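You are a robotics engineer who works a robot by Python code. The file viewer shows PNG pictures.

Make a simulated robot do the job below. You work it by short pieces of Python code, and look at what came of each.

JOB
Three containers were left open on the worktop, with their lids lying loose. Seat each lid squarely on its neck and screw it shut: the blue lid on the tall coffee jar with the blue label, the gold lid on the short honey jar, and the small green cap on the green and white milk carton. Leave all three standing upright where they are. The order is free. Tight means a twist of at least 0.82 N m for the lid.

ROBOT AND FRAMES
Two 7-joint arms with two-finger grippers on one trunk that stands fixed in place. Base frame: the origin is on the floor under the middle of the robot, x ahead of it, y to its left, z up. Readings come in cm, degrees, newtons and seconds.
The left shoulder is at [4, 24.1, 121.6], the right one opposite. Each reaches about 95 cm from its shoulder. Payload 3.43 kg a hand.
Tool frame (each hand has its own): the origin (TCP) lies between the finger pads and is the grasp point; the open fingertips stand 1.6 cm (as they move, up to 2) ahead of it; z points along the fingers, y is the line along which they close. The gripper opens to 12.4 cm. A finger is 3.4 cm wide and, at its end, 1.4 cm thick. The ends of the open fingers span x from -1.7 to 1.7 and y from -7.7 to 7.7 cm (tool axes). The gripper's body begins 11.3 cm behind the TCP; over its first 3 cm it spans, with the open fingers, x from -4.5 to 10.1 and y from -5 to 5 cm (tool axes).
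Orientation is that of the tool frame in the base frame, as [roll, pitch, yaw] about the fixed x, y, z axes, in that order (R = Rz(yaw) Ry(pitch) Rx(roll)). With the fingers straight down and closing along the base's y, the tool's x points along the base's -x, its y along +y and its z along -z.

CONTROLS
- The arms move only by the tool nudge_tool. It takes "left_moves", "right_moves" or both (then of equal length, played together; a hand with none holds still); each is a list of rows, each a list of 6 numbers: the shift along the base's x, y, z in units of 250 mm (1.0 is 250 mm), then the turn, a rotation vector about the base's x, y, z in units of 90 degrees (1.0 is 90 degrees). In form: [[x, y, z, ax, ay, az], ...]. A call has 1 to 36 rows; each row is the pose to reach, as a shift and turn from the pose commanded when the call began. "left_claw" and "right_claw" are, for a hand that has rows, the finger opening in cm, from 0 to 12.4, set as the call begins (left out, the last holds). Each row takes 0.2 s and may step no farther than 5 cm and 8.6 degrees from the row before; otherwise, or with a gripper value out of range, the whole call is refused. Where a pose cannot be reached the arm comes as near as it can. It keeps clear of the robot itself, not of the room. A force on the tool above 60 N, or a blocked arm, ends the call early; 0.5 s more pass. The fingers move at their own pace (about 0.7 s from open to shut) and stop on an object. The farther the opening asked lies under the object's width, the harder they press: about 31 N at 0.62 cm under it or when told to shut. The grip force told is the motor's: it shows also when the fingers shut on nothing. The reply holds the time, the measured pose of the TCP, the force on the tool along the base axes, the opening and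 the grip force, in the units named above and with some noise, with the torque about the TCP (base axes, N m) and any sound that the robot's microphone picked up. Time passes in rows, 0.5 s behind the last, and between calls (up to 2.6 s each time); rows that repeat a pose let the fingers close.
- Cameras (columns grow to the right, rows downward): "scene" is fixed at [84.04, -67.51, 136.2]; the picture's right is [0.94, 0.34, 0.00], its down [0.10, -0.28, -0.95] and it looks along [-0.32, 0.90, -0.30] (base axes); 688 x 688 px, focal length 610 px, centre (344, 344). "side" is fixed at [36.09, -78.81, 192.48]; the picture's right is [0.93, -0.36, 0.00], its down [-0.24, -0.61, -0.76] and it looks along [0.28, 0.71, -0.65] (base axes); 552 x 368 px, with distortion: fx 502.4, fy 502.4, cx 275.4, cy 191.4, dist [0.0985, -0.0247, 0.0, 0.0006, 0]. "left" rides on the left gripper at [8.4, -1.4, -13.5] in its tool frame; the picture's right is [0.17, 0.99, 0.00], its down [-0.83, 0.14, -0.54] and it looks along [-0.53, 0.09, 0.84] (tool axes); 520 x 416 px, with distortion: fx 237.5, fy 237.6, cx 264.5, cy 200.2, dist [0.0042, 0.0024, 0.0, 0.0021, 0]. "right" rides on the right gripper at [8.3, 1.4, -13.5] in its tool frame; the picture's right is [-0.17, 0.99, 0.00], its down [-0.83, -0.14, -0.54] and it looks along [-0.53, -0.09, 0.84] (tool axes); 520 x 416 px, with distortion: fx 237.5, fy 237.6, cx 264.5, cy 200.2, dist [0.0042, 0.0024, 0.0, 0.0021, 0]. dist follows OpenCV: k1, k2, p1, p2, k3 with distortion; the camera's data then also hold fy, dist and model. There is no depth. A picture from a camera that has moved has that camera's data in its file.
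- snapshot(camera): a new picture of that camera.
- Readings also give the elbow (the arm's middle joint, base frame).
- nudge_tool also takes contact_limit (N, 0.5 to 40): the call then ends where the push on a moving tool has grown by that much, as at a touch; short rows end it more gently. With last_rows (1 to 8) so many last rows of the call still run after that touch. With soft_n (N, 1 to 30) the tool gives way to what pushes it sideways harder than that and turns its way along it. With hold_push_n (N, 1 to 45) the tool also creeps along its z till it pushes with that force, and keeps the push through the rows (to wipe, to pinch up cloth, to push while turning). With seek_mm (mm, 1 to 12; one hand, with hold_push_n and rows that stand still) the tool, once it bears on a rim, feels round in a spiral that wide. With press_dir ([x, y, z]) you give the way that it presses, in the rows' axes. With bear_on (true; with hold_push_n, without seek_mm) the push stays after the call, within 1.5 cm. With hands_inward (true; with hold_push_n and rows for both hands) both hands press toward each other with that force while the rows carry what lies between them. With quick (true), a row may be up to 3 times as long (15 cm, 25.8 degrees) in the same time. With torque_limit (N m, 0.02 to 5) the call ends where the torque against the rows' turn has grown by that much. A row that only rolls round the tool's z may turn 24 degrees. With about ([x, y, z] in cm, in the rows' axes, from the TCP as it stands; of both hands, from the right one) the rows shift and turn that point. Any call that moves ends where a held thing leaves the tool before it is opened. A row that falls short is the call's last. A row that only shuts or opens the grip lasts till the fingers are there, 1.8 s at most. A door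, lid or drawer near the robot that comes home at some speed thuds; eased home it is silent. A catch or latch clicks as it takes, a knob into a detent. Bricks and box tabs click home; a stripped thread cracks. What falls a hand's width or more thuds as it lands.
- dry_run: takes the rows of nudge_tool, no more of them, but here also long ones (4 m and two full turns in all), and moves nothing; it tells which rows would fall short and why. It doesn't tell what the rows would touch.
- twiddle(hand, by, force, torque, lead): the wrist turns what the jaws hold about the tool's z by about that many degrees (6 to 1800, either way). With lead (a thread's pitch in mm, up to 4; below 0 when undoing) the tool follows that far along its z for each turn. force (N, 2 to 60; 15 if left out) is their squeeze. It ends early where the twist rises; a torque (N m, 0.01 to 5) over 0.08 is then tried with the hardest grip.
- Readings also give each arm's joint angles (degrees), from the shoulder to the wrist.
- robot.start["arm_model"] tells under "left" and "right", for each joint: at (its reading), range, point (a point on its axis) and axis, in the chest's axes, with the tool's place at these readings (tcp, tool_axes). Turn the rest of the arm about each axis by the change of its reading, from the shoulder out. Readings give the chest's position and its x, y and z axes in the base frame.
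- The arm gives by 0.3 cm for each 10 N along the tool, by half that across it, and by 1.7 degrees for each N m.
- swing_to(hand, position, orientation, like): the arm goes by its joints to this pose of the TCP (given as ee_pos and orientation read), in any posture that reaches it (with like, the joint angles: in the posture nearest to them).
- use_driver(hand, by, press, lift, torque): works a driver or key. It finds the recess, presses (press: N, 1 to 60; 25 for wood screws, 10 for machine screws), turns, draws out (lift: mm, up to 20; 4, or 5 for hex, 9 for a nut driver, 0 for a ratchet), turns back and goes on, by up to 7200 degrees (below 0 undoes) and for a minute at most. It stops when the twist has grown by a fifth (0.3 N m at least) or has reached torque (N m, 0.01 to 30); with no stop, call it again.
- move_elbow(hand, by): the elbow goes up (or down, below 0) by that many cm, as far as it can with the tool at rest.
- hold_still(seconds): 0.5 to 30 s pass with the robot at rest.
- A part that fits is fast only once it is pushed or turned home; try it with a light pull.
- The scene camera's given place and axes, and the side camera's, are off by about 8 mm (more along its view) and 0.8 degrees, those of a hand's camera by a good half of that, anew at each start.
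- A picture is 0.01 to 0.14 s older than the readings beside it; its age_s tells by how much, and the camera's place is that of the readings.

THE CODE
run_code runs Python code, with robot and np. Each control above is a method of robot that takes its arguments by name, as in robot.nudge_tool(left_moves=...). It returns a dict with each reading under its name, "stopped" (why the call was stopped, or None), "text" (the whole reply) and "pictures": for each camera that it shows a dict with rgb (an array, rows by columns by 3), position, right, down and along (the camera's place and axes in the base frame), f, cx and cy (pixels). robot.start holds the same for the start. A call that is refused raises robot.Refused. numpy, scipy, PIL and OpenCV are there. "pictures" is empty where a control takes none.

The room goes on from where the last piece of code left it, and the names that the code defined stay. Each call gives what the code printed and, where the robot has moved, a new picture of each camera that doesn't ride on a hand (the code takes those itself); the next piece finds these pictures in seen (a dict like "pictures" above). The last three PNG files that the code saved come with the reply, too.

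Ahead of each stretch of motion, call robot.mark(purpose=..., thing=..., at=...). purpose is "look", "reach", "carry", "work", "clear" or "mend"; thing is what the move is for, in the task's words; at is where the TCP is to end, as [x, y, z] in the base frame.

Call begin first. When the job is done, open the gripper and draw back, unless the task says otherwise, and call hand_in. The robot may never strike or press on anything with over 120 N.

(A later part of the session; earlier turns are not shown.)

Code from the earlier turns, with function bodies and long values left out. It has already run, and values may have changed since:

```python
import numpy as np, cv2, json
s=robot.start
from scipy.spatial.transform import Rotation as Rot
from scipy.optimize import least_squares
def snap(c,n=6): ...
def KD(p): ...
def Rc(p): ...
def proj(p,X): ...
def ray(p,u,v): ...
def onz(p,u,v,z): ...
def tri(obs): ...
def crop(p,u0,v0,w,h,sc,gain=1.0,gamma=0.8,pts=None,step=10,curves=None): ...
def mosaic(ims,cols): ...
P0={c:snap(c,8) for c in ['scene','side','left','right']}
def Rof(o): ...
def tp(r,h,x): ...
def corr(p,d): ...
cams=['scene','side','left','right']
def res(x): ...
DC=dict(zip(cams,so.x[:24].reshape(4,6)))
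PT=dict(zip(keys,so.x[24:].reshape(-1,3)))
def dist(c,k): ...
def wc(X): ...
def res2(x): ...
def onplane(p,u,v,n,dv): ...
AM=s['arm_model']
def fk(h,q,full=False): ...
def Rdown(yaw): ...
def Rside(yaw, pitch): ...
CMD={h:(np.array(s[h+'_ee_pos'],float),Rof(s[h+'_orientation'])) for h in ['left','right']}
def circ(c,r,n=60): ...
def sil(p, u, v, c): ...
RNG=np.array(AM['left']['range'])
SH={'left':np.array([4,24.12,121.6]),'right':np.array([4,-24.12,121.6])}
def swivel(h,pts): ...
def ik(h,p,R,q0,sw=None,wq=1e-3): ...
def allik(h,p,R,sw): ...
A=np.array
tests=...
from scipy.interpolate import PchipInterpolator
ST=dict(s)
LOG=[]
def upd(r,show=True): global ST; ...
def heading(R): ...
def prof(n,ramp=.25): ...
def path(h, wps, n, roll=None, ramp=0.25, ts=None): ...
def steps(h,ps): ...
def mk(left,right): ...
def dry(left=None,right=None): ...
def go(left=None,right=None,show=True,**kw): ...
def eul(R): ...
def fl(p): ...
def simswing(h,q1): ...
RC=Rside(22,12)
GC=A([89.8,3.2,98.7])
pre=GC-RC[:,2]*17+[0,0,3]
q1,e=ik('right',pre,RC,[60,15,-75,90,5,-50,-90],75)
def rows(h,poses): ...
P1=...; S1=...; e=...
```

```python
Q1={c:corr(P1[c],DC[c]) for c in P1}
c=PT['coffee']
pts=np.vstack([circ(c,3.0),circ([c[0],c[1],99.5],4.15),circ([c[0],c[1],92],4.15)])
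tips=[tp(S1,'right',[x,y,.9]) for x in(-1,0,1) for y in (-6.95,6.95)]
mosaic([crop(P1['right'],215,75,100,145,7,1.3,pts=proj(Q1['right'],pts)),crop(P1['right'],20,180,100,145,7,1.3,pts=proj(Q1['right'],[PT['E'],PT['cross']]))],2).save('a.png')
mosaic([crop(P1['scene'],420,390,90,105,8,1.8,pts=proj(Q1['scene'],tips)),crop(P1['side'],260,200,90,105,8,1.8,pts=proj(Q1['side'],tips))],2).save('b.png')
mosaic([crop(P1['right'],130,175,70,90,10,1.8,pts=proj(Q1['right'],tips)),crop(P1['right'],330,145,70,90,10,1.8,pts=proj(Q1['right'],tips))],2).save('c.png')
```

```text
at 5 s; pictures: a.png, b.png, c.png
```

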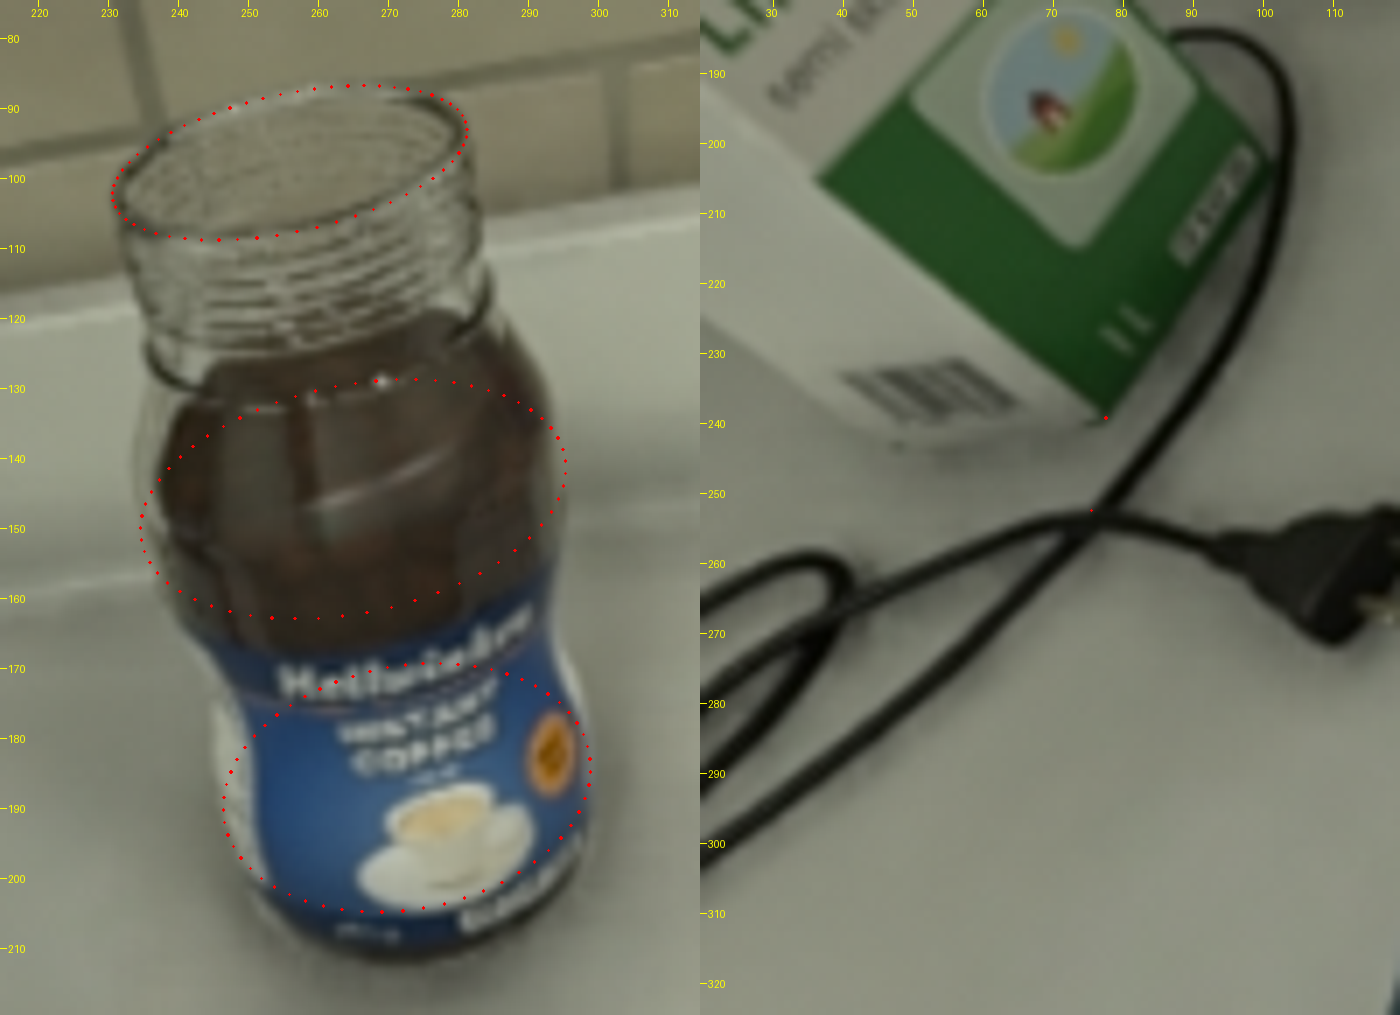

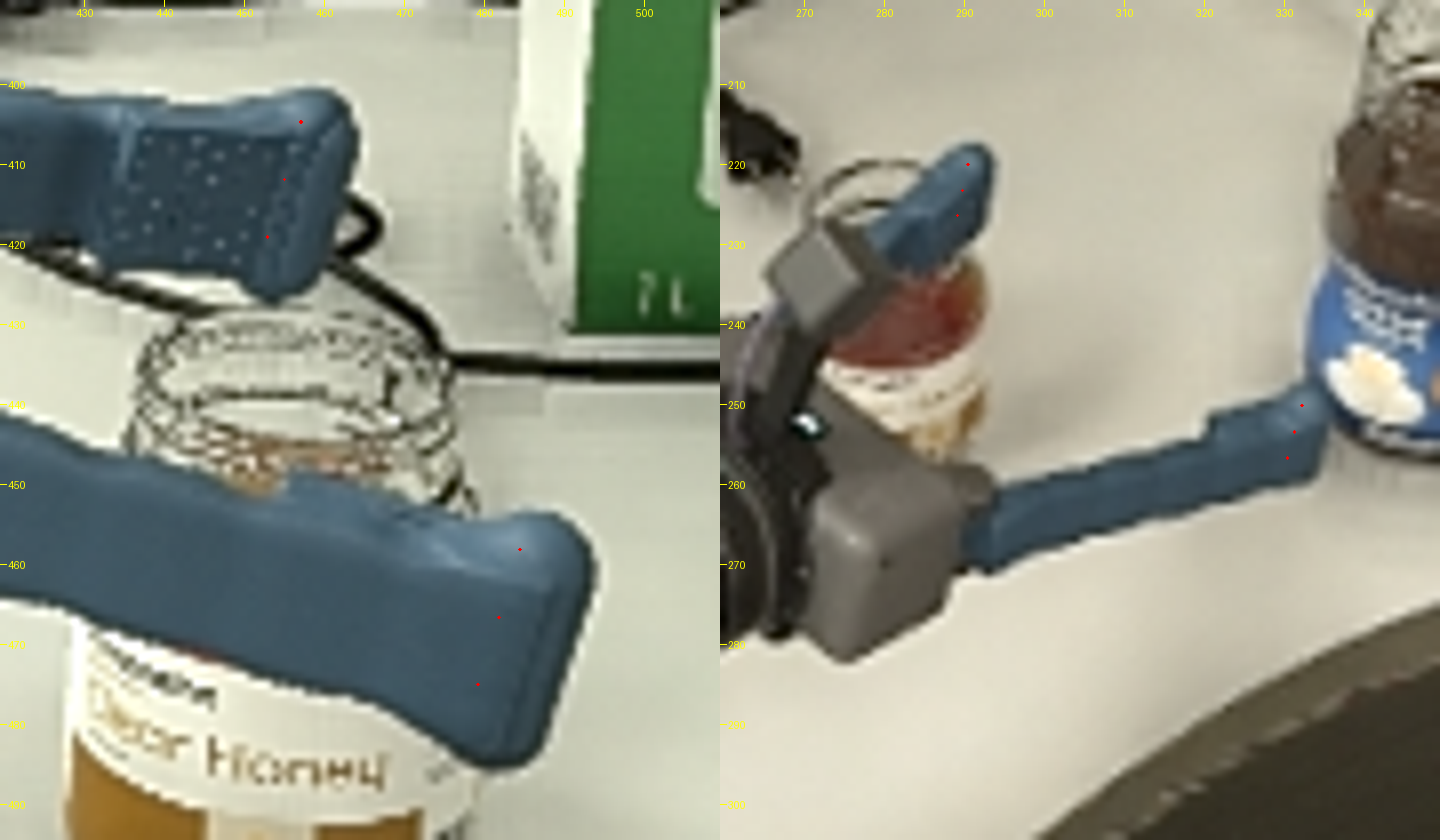

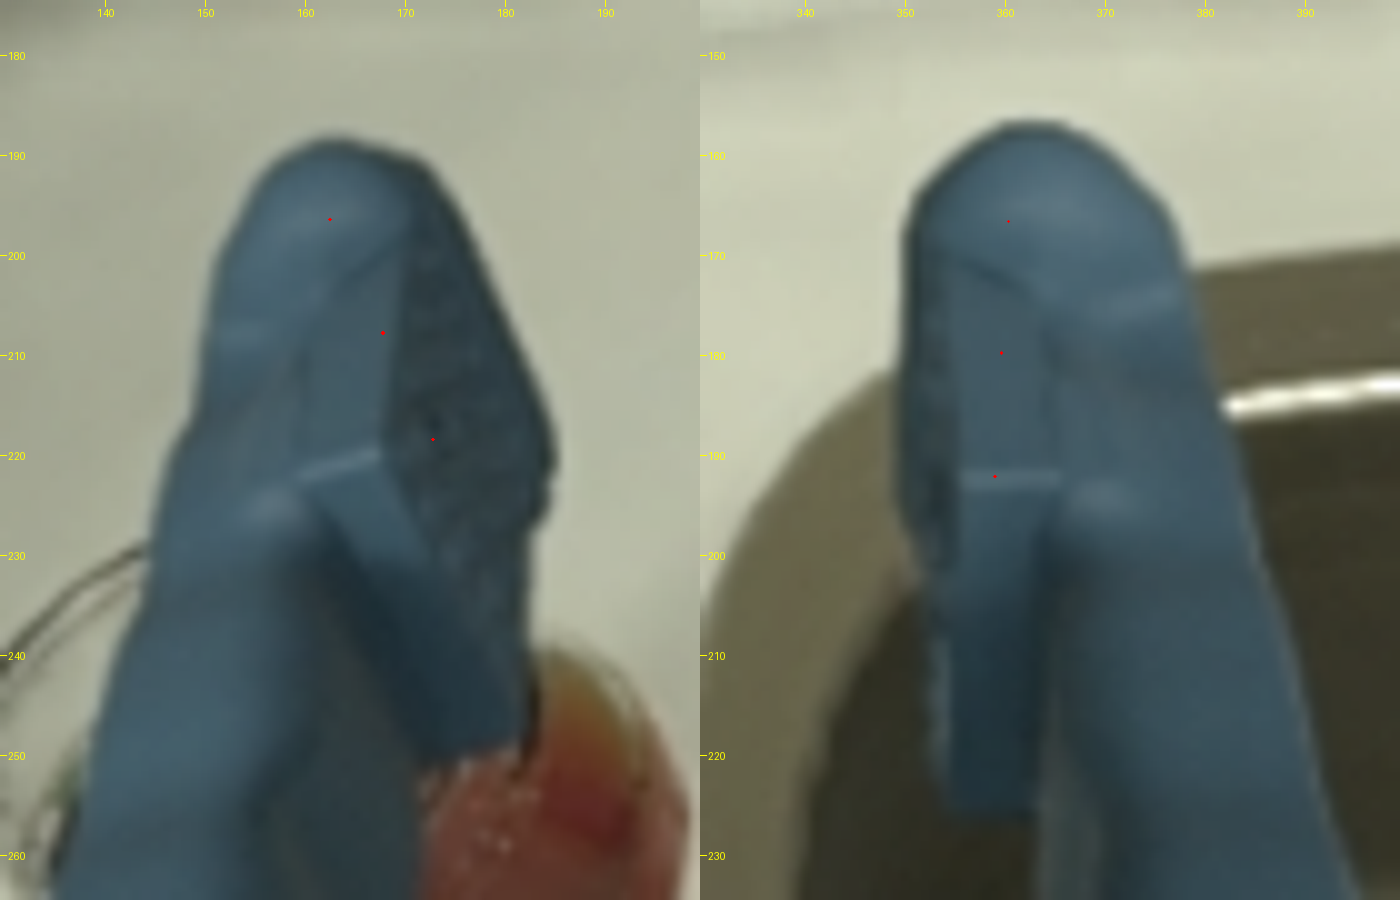

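```python
RH=Rside(60,14); GH=A([71.9,8.85,93.5])
Rr=path('right',[(GH-RH[:,2]*9+[0.5,-0.3,1.5],Rside(56,14)),(GH-RH[:,2]*3.5,RH)],36)
L=path('left',[(A([47.4,2.85,96.5]),Rdown(95))],36,roll=[95+360-189.8],ramp=.1)
dry(L,Rr)
q=A(ST['right_joint angles'])
for p,R in Rr[5::6]:
    q,e=ik('right',p,R,q,75);X,_,pts=fk('right',q,True);print(q.round(),p.round(1),pts[5].round(1),pts[3].round(1),[(p+R@[0,y,1]).round(1) for y in(-7,7)])
```

```text
left 36 (np.float64(1.23), np.float64(8.17))
right 36 (np.float64(0.84), np.float64(2.14))
every row is in reach
[ 65.  34. -76.  99.  15. -45. -99.] [ 72.9  -3.  104.4] [ 51.5 -13.8 109.6] [ 33.5 -41.9 108.9] [array([ 70.6,   3.7, 104.2]), array([ 76.9,  -8.8, 104.2])]
[  62.   38.  -74.  100.   23.  -29. -118.] [ 70.   -2.4 102.3] [ 51.4 -17.3 107.8] [ 31.6 -44.2 107.9] [array([ 66.4,   3.7, 102. ]), array([ 75.2,  -7.2, 102. ])]
[  60.   38.  -74.   96.   48.  -17. -152.] [68.5 -1.  99.8] [ 52.8 -18.9 105.6] [ 31.1 -44.3 107.2] [array([63.9,  4.3, 99.6]), array([74.4, -4.9, 99.6])]
[  73.   37.  -94.   90.   35.    0. -139.] [68.   0.8 97.4] [ 54.5 -18.8 103.3] [ 33.8 -43.5 112.2] [array([62.8,  5.5, 97.2]), array([74.4, -2.4, 97.2])]
[ 61.  29. -77.  80. -67.  14. -56.] [69.3  4.2 95.2] [ 57.1 -16.2 101.1] [ 33.6 -39.4 106.1] [array([63.8,  8.6, 94.9]), array([75.8,  1.4, 94.9])]
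[ 61.  26. -77.  76. -61.  15. -64.] [70.2  5.9 94.3] [ 58.3 -14.7 100.3] [ 34.4 -37.4 105.6] [array([64.6, 10.2, 94.1]), array([76.7,  3.2, 94.1])]
at 5 s; pictures: scene, side
```

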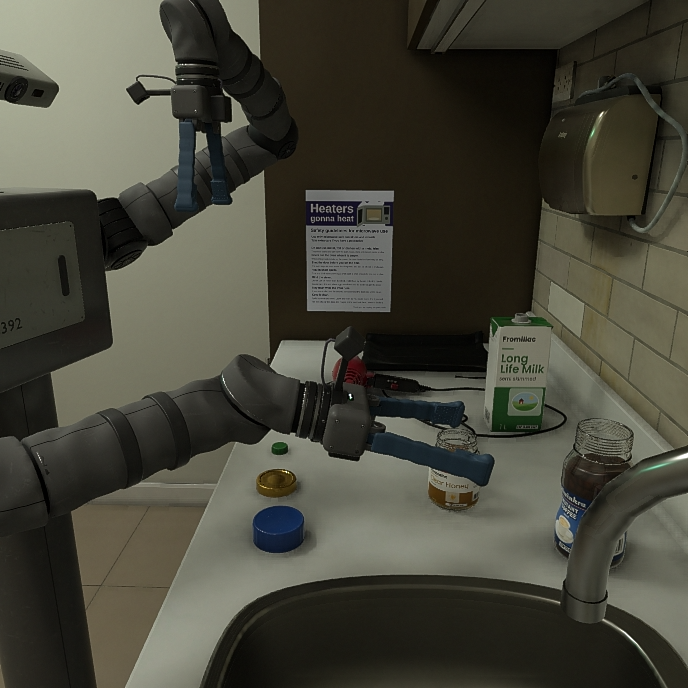

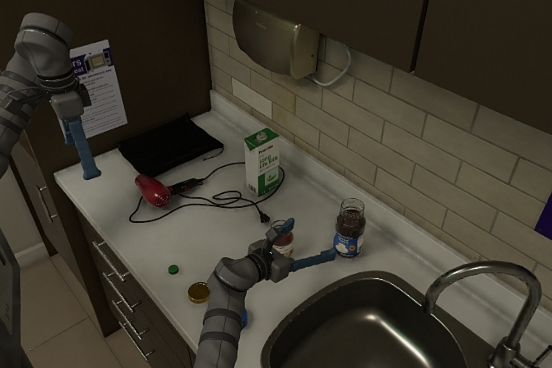

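```python
for yaw in [36,40,44,48]:
  for sw in [75,95]:
    out=[]
    q=A(ST['right_joint angles'])
    for p in [GH-Rside(yaw,13)[:,2]*8,A([68.5,8.5,93.5]),GH]:
        q,e=ik('right',p,Rside(yaw,13),q,sw);out.append(q[4:].round())
    print(yaw,sw,out)
crop(P1['scene'],200,315,200,160,7,1.8,pts=proj(Q1['scene'],[tp(S1,'right',[0,0,-z]) for z in [11.3,15,19,24.5]])).save('a.png')
```

```text
36 75 [array([ -0., -40., -92.]), array([ -4., -38., -89.]), array([ -4., -32., -91.])]
36 95 [array([ -8., -46., -65.]), array([-10., -43., -63.]), array([-12., -36., -63.])]
40 75 [array([  1., -32., -99.]), array([ -4., -30., -94.]), array([ -3., -25., -97.])]
40 95 [array([-13., -37., -67.]), array([-15., -36., -64.]), array([-18., -29., -63.])]
44 75 [array([   5.,  -24., -108.]), array([  -2.,  -23., -101.]), array([   0.,  -17., -105.])]
44 95 [array([-18., -28., -67.]), array([-20., -29., -63.]), array([-25., -22., -60.])]
48 75 [array([  15.,  -16., -122.]), array([   4.,  -16., -111.]), array([  11.,  -11., -120.])]
48 95 [array([-26., -20., -65.]), array([-29., -21., -60.]), array([-38., -16., -53.])]
at 5 s; pictures: a.png
```

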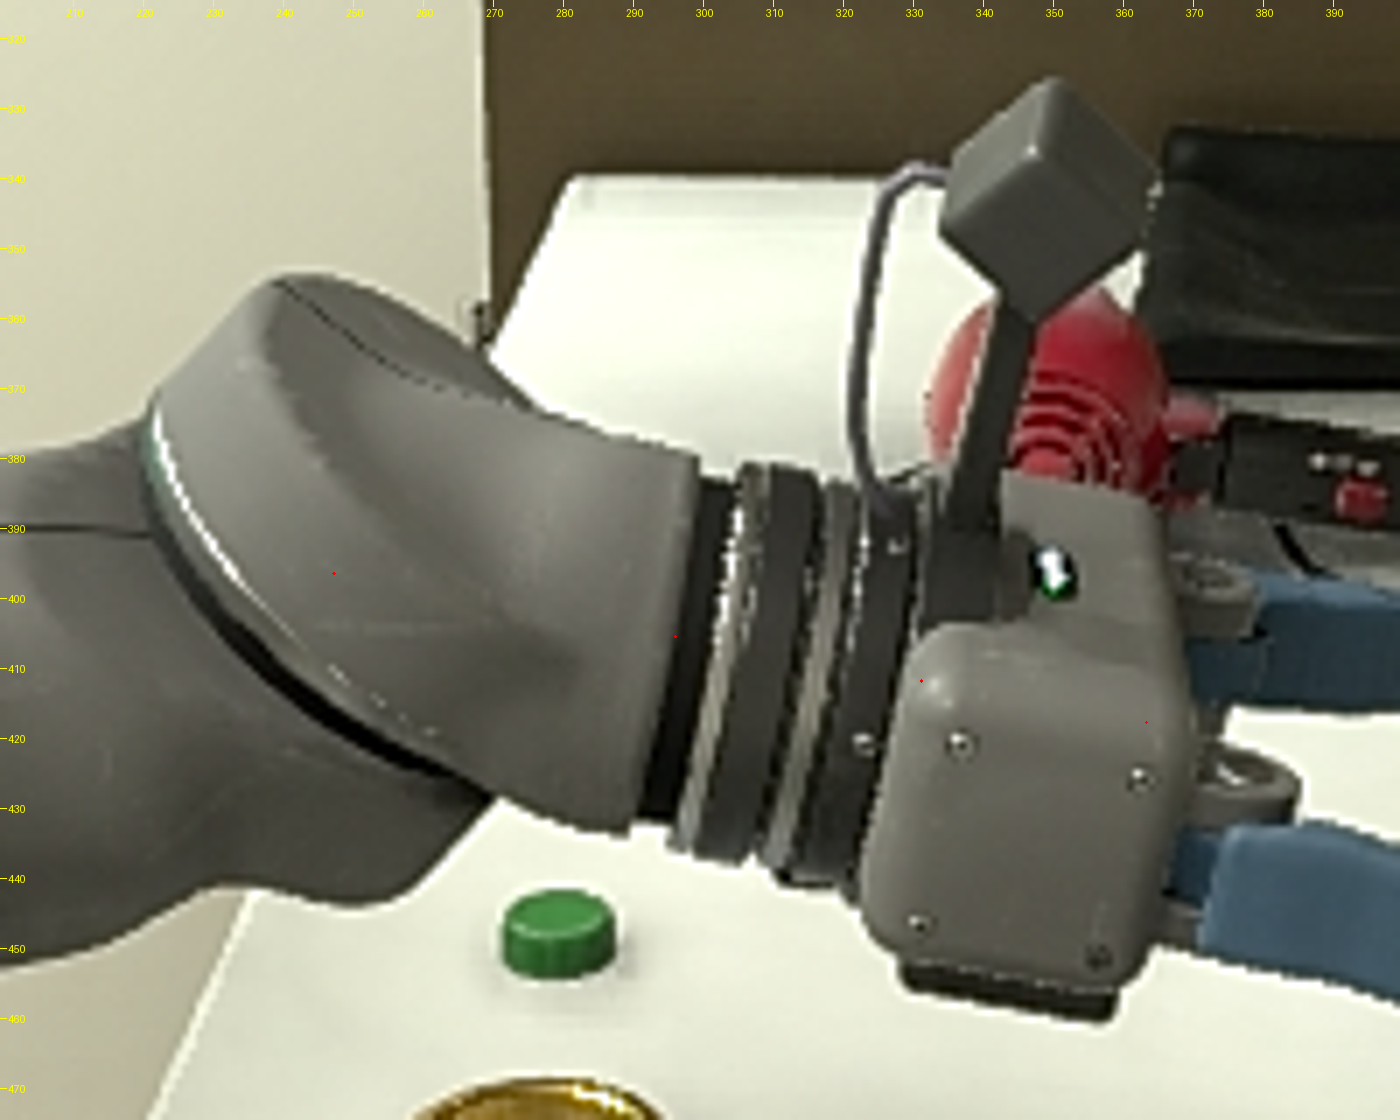

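```python
RH=Rside(43,15.5); GH=A([71.9,8.85,93.8])
Rr=path('right',[(GH-RH[:,2]*8+[1.2,-1.2,3.5],Rside(40,15)),(GH-RH[:,2]*2.5,RH)],36)
L=path('left',[(A([44.5,5.5,106]),Rdown(30)),(A([47.4,2.85,95.5]),Rdown(105))],36,roll=[30+360-189.8,105+360-189.8],ramp=.1)
dry(L,Rr)
# finger clearance to the honey jar along the way
for p,R in Rr[::3]:
    d=[]
    for sg in(-1,1):
        for t in np.linspace(0,1,8):
            f=p+R@[0,sg*(4+3*t),-10+11*t];rad=np.linalg.norm(f[:2]-GH[:2])
            d.append(min(np.hypot(max(rad-3.6-.7,0),max(f[2]-1.7-96.5,0)),np.hypot(max(rad-2.8-.7,0),max(f[2]-1.7-99.3,0))))
    print(p.round(1),round(min(d),1))
```

```text
left 36 (np.float64(1.33), np.float64(8.49))
right 36 (np.float64(0.8), np.float64(1.27))
every row is in reach
[ 74.2  -3.  105.2] 4.3
[ 73.6  -2.9 105. ] 4.1
[ 72.2  -2.5 104.6] 3.7
[ 70.6  -1.8 103.9] 3.4
[ 69.2  -0.9 103. ] 3.6
[6.820e+01 1.000e-01 1.019e+02] 4.0
[ 67.7   1.1 100.8] 4.3
[67.5  2.3 99.5] 4.1
[67.7  3.6 98.2] 3.8
[68.6  5.2 96.6] 3.3
[69.5  6.4 95.3] 3.0
[70.   7.1 94.6] 2.9
at 5 s; pictures: scene, side
```

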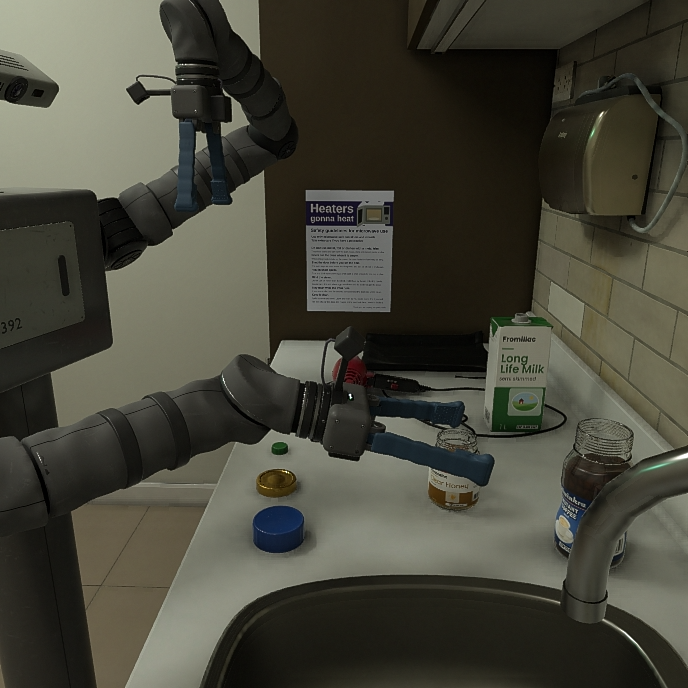

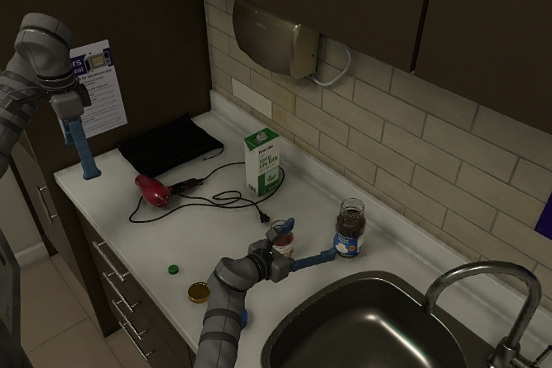

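```python
robot.mark(purpose='reach',thing='honey jar and gold lid',at=fl(GH))
r=go(L,Rr,left_claw=7.6)
P2={c:snap(c) for c in cams};S2=ST;Q2={c:corr(P2[c],DC[c]) for c in P2}
c=PT['honey'];pts=np.vstack([circ(c,2.68),circ([c[0],c[1],95],3.55),circ(PT['gold']-[0,0,.2],2.89),circ(PT['green'],1.32)])
crop(P2['right'],0,0,520,416,3,1.3,step=20,pts=proj(Q2['right'],pts[:120])).save('a.png')
crop(P2['left'],0,0,520,416,3,1.3,step=20,pts=proj(Q2['left'],pts[120:])).save('b.png')
```

```text
time: 12.3
left_ee_pos: [47.46, 2.68, 95.38]
left_orientation: [-179.9, -0.1, 104.9]
left_contact_force: [0.0, -0.1, -0.3]
left_wrist_torque: [-0.03, 0.01, 0.02]
left_width: 7.56
left_grip_force: 0.1
left_joint angles: [76.3, 20.7, -75.9, 102.8, -145.8, 127.2, 139.2]
left_elbow: [38.36, 34.12, 113.95]
right_ee_pos: [70.31, 7.18, 94.51]
right_orientation: [178.8, -74.3, 44.0]
right_contact_force: [-0.1, -1.0, -0.2]
right_wrist_torque: [0.01, 0.0, -0.01]
right_width: 12.4
right_grip_force: 0.2
right_joint angles: [64.1, 24.8, -85.2, 86.6, 7.9, -24.2, -105.1]
right_elbow: [35.33, -36.69, 106.66]
left joints allow a turn about the tool's z of: [330.0, -40.0]
right joints allow a turn about the tool's z of: [230.0, -160.0]
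at 12 s; pictures: scene, side, a.png, b.png
```

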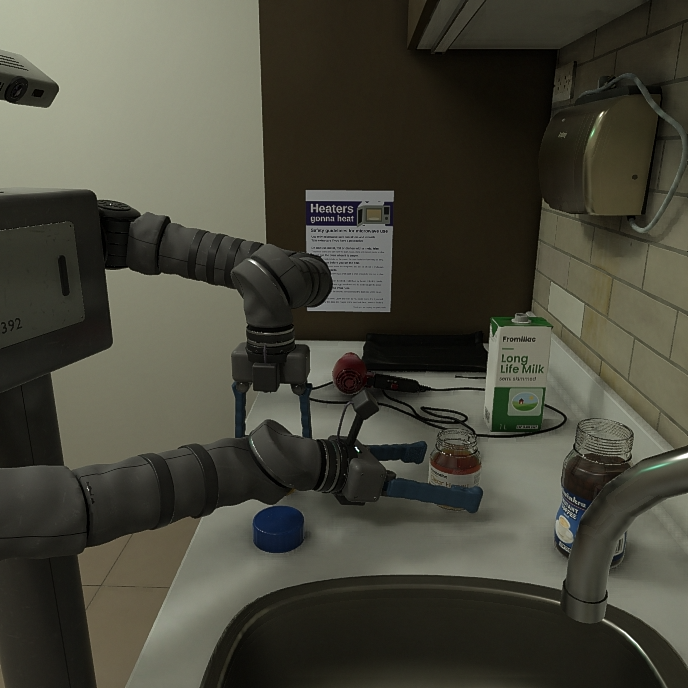

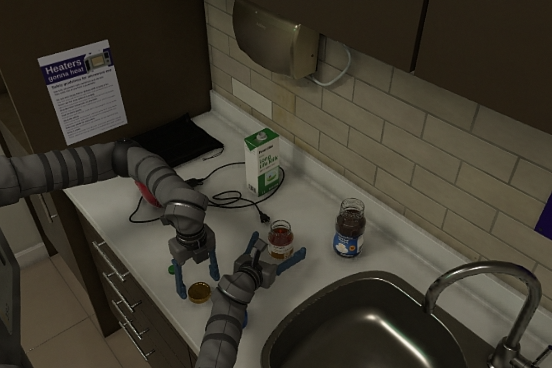

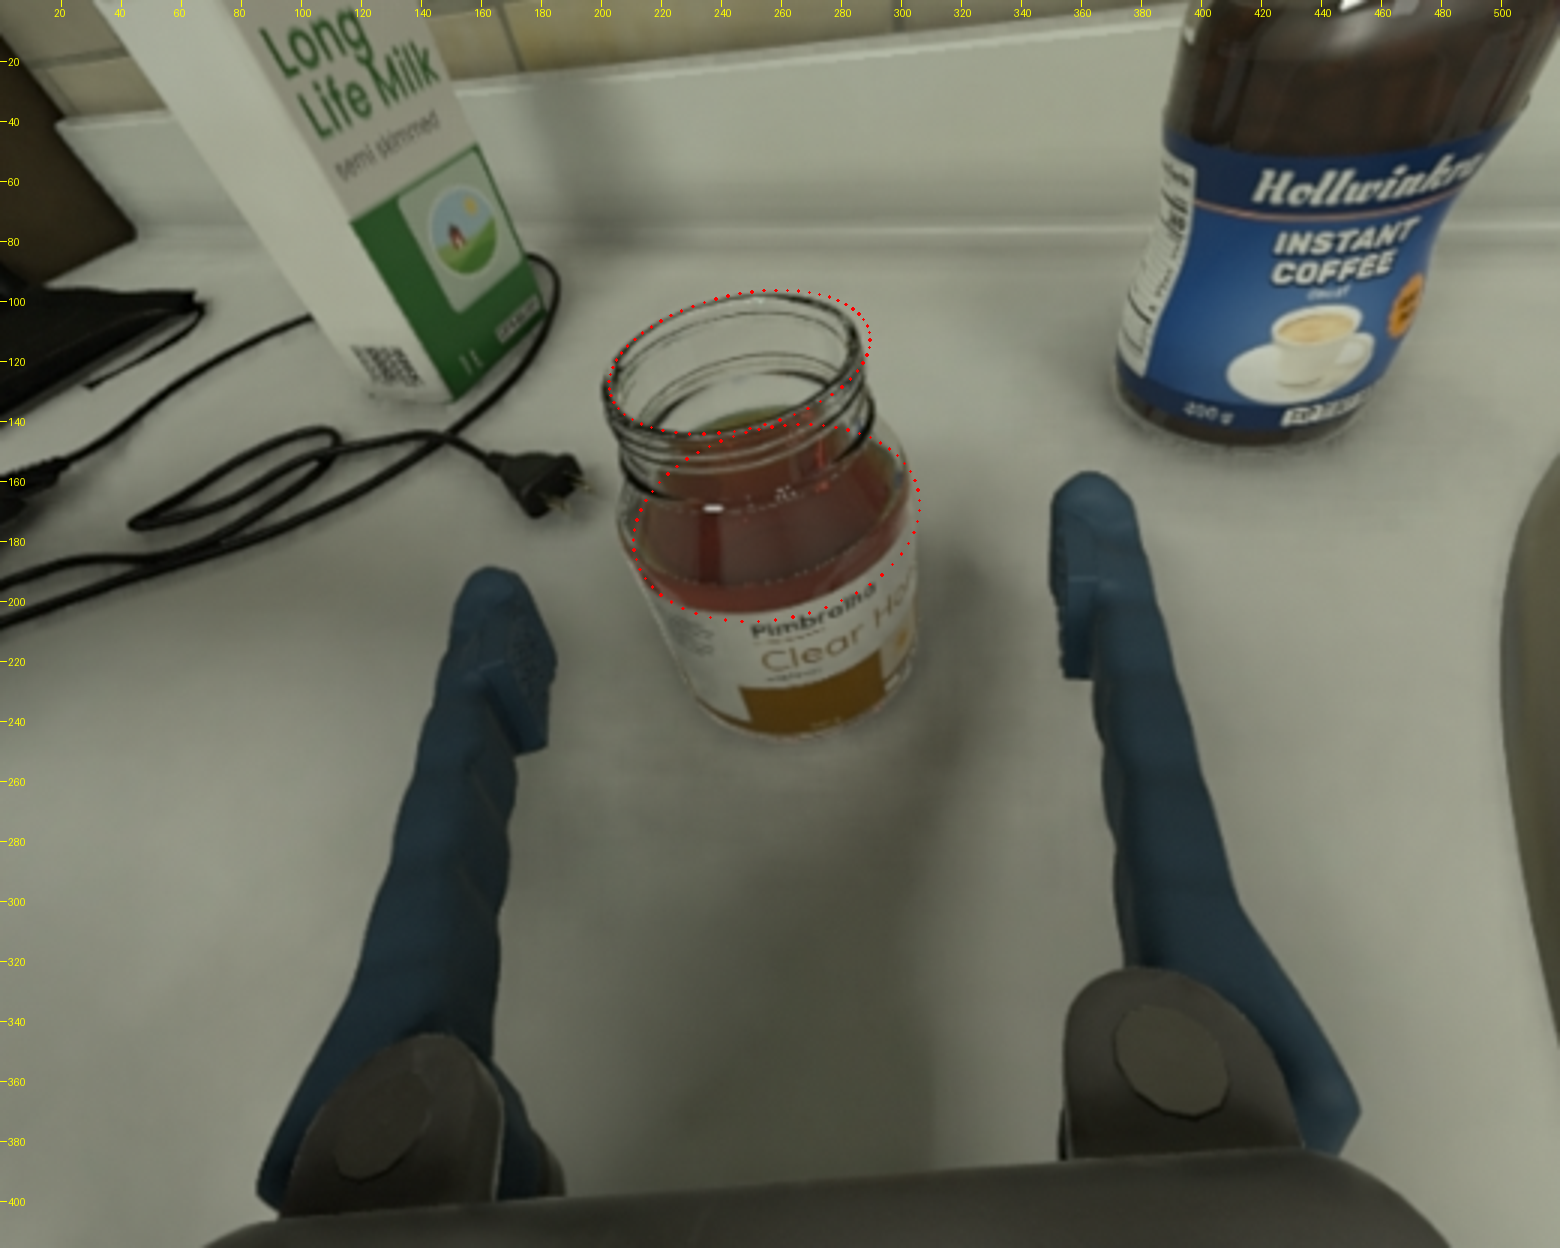

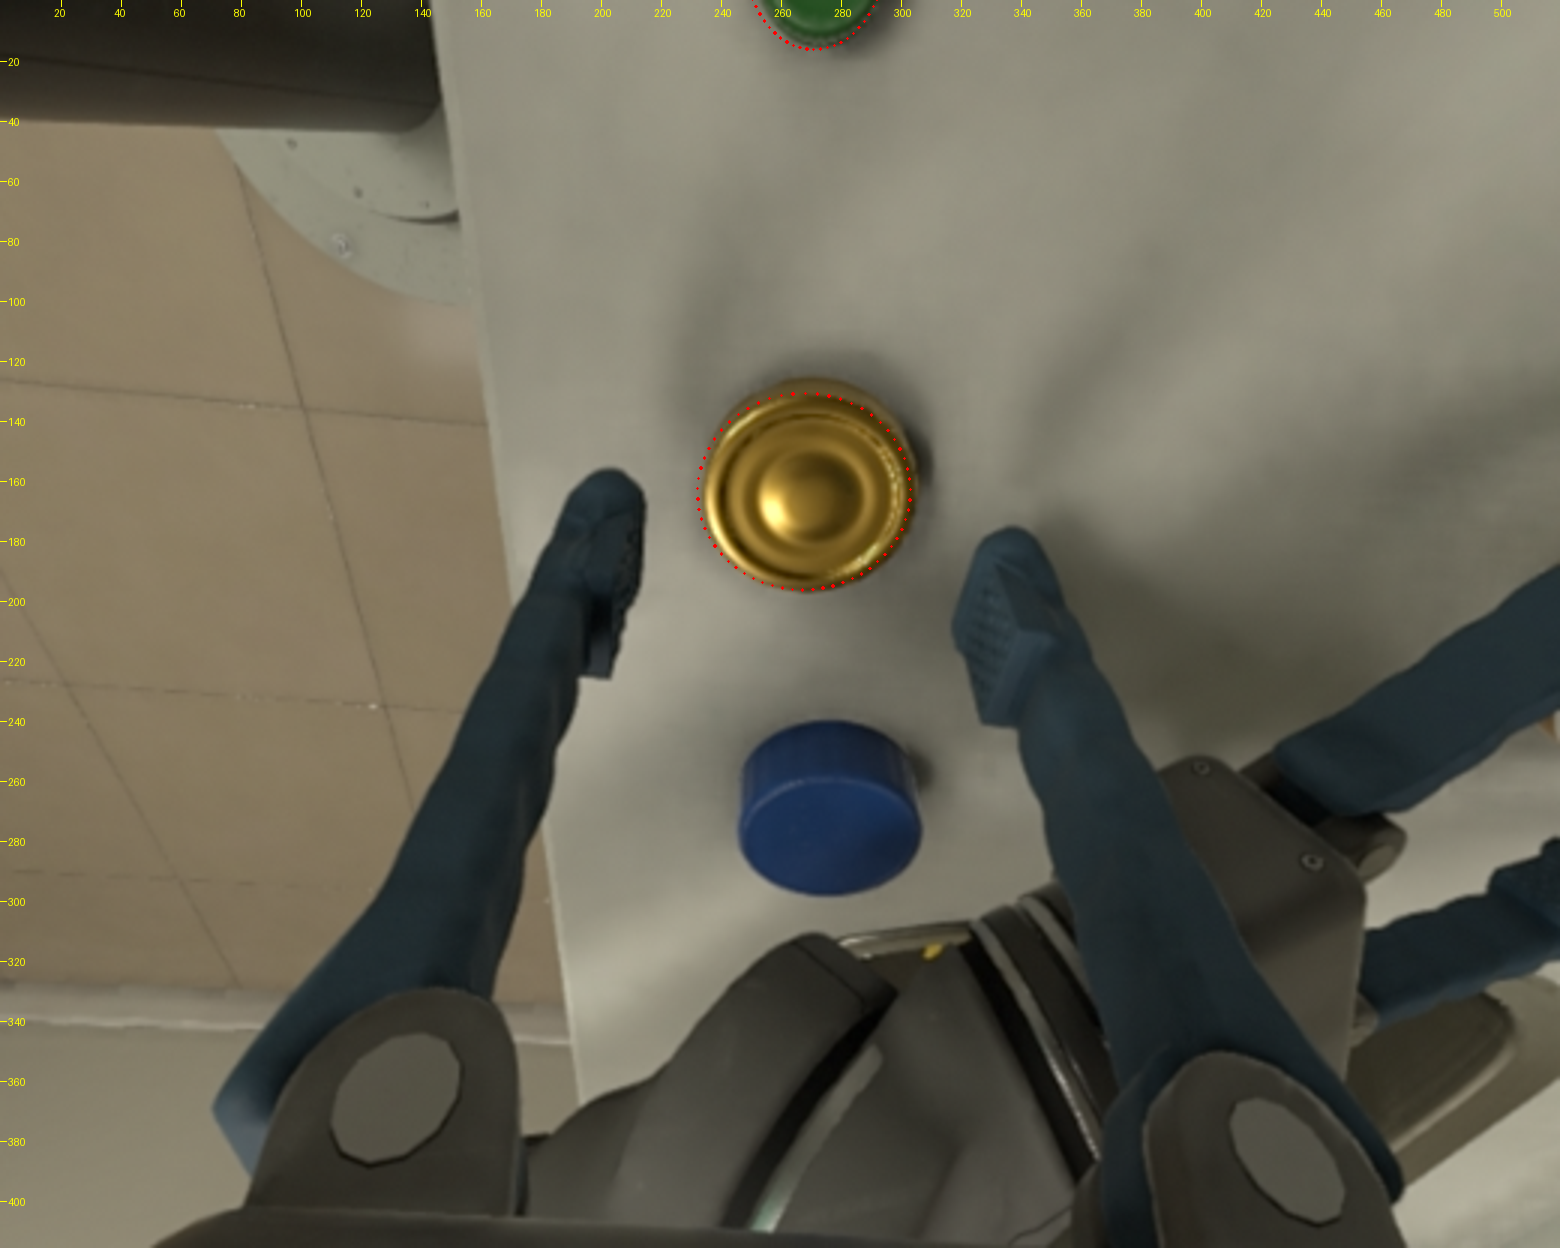

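```python
mosaic([crop(P2['left'],165,145,70,90,10,2.5),crop(P2['left'],305,165,70,90,10,2.5),crop(P0['left'],130,145,70,90,10,2.0),crop(P0['left'],335,175,70,90,10,2.0)],2).save('a.png')
mosaic([crop(P2['left'],95,330,70,80,7,2),crop(P2['left'],395,345,70,70,7,2),crop(P2['right'],95,345,70,70,7,2),crop(P2['right'],355,320,70,70,7,2),crop(P2['right'],120,110,70,70,7,1.3),crop(P2['scene'],395,430,100,90,5,2)],3).save('b.png')
mosaic([crop(P2['left'],225,115,90,90,9,1.3),crop(P2['left'],230,225,90,90,9,1.5)],2).save('c.png')
```

```text
at 12 s; pictures: a.png, b.png, c.png
```

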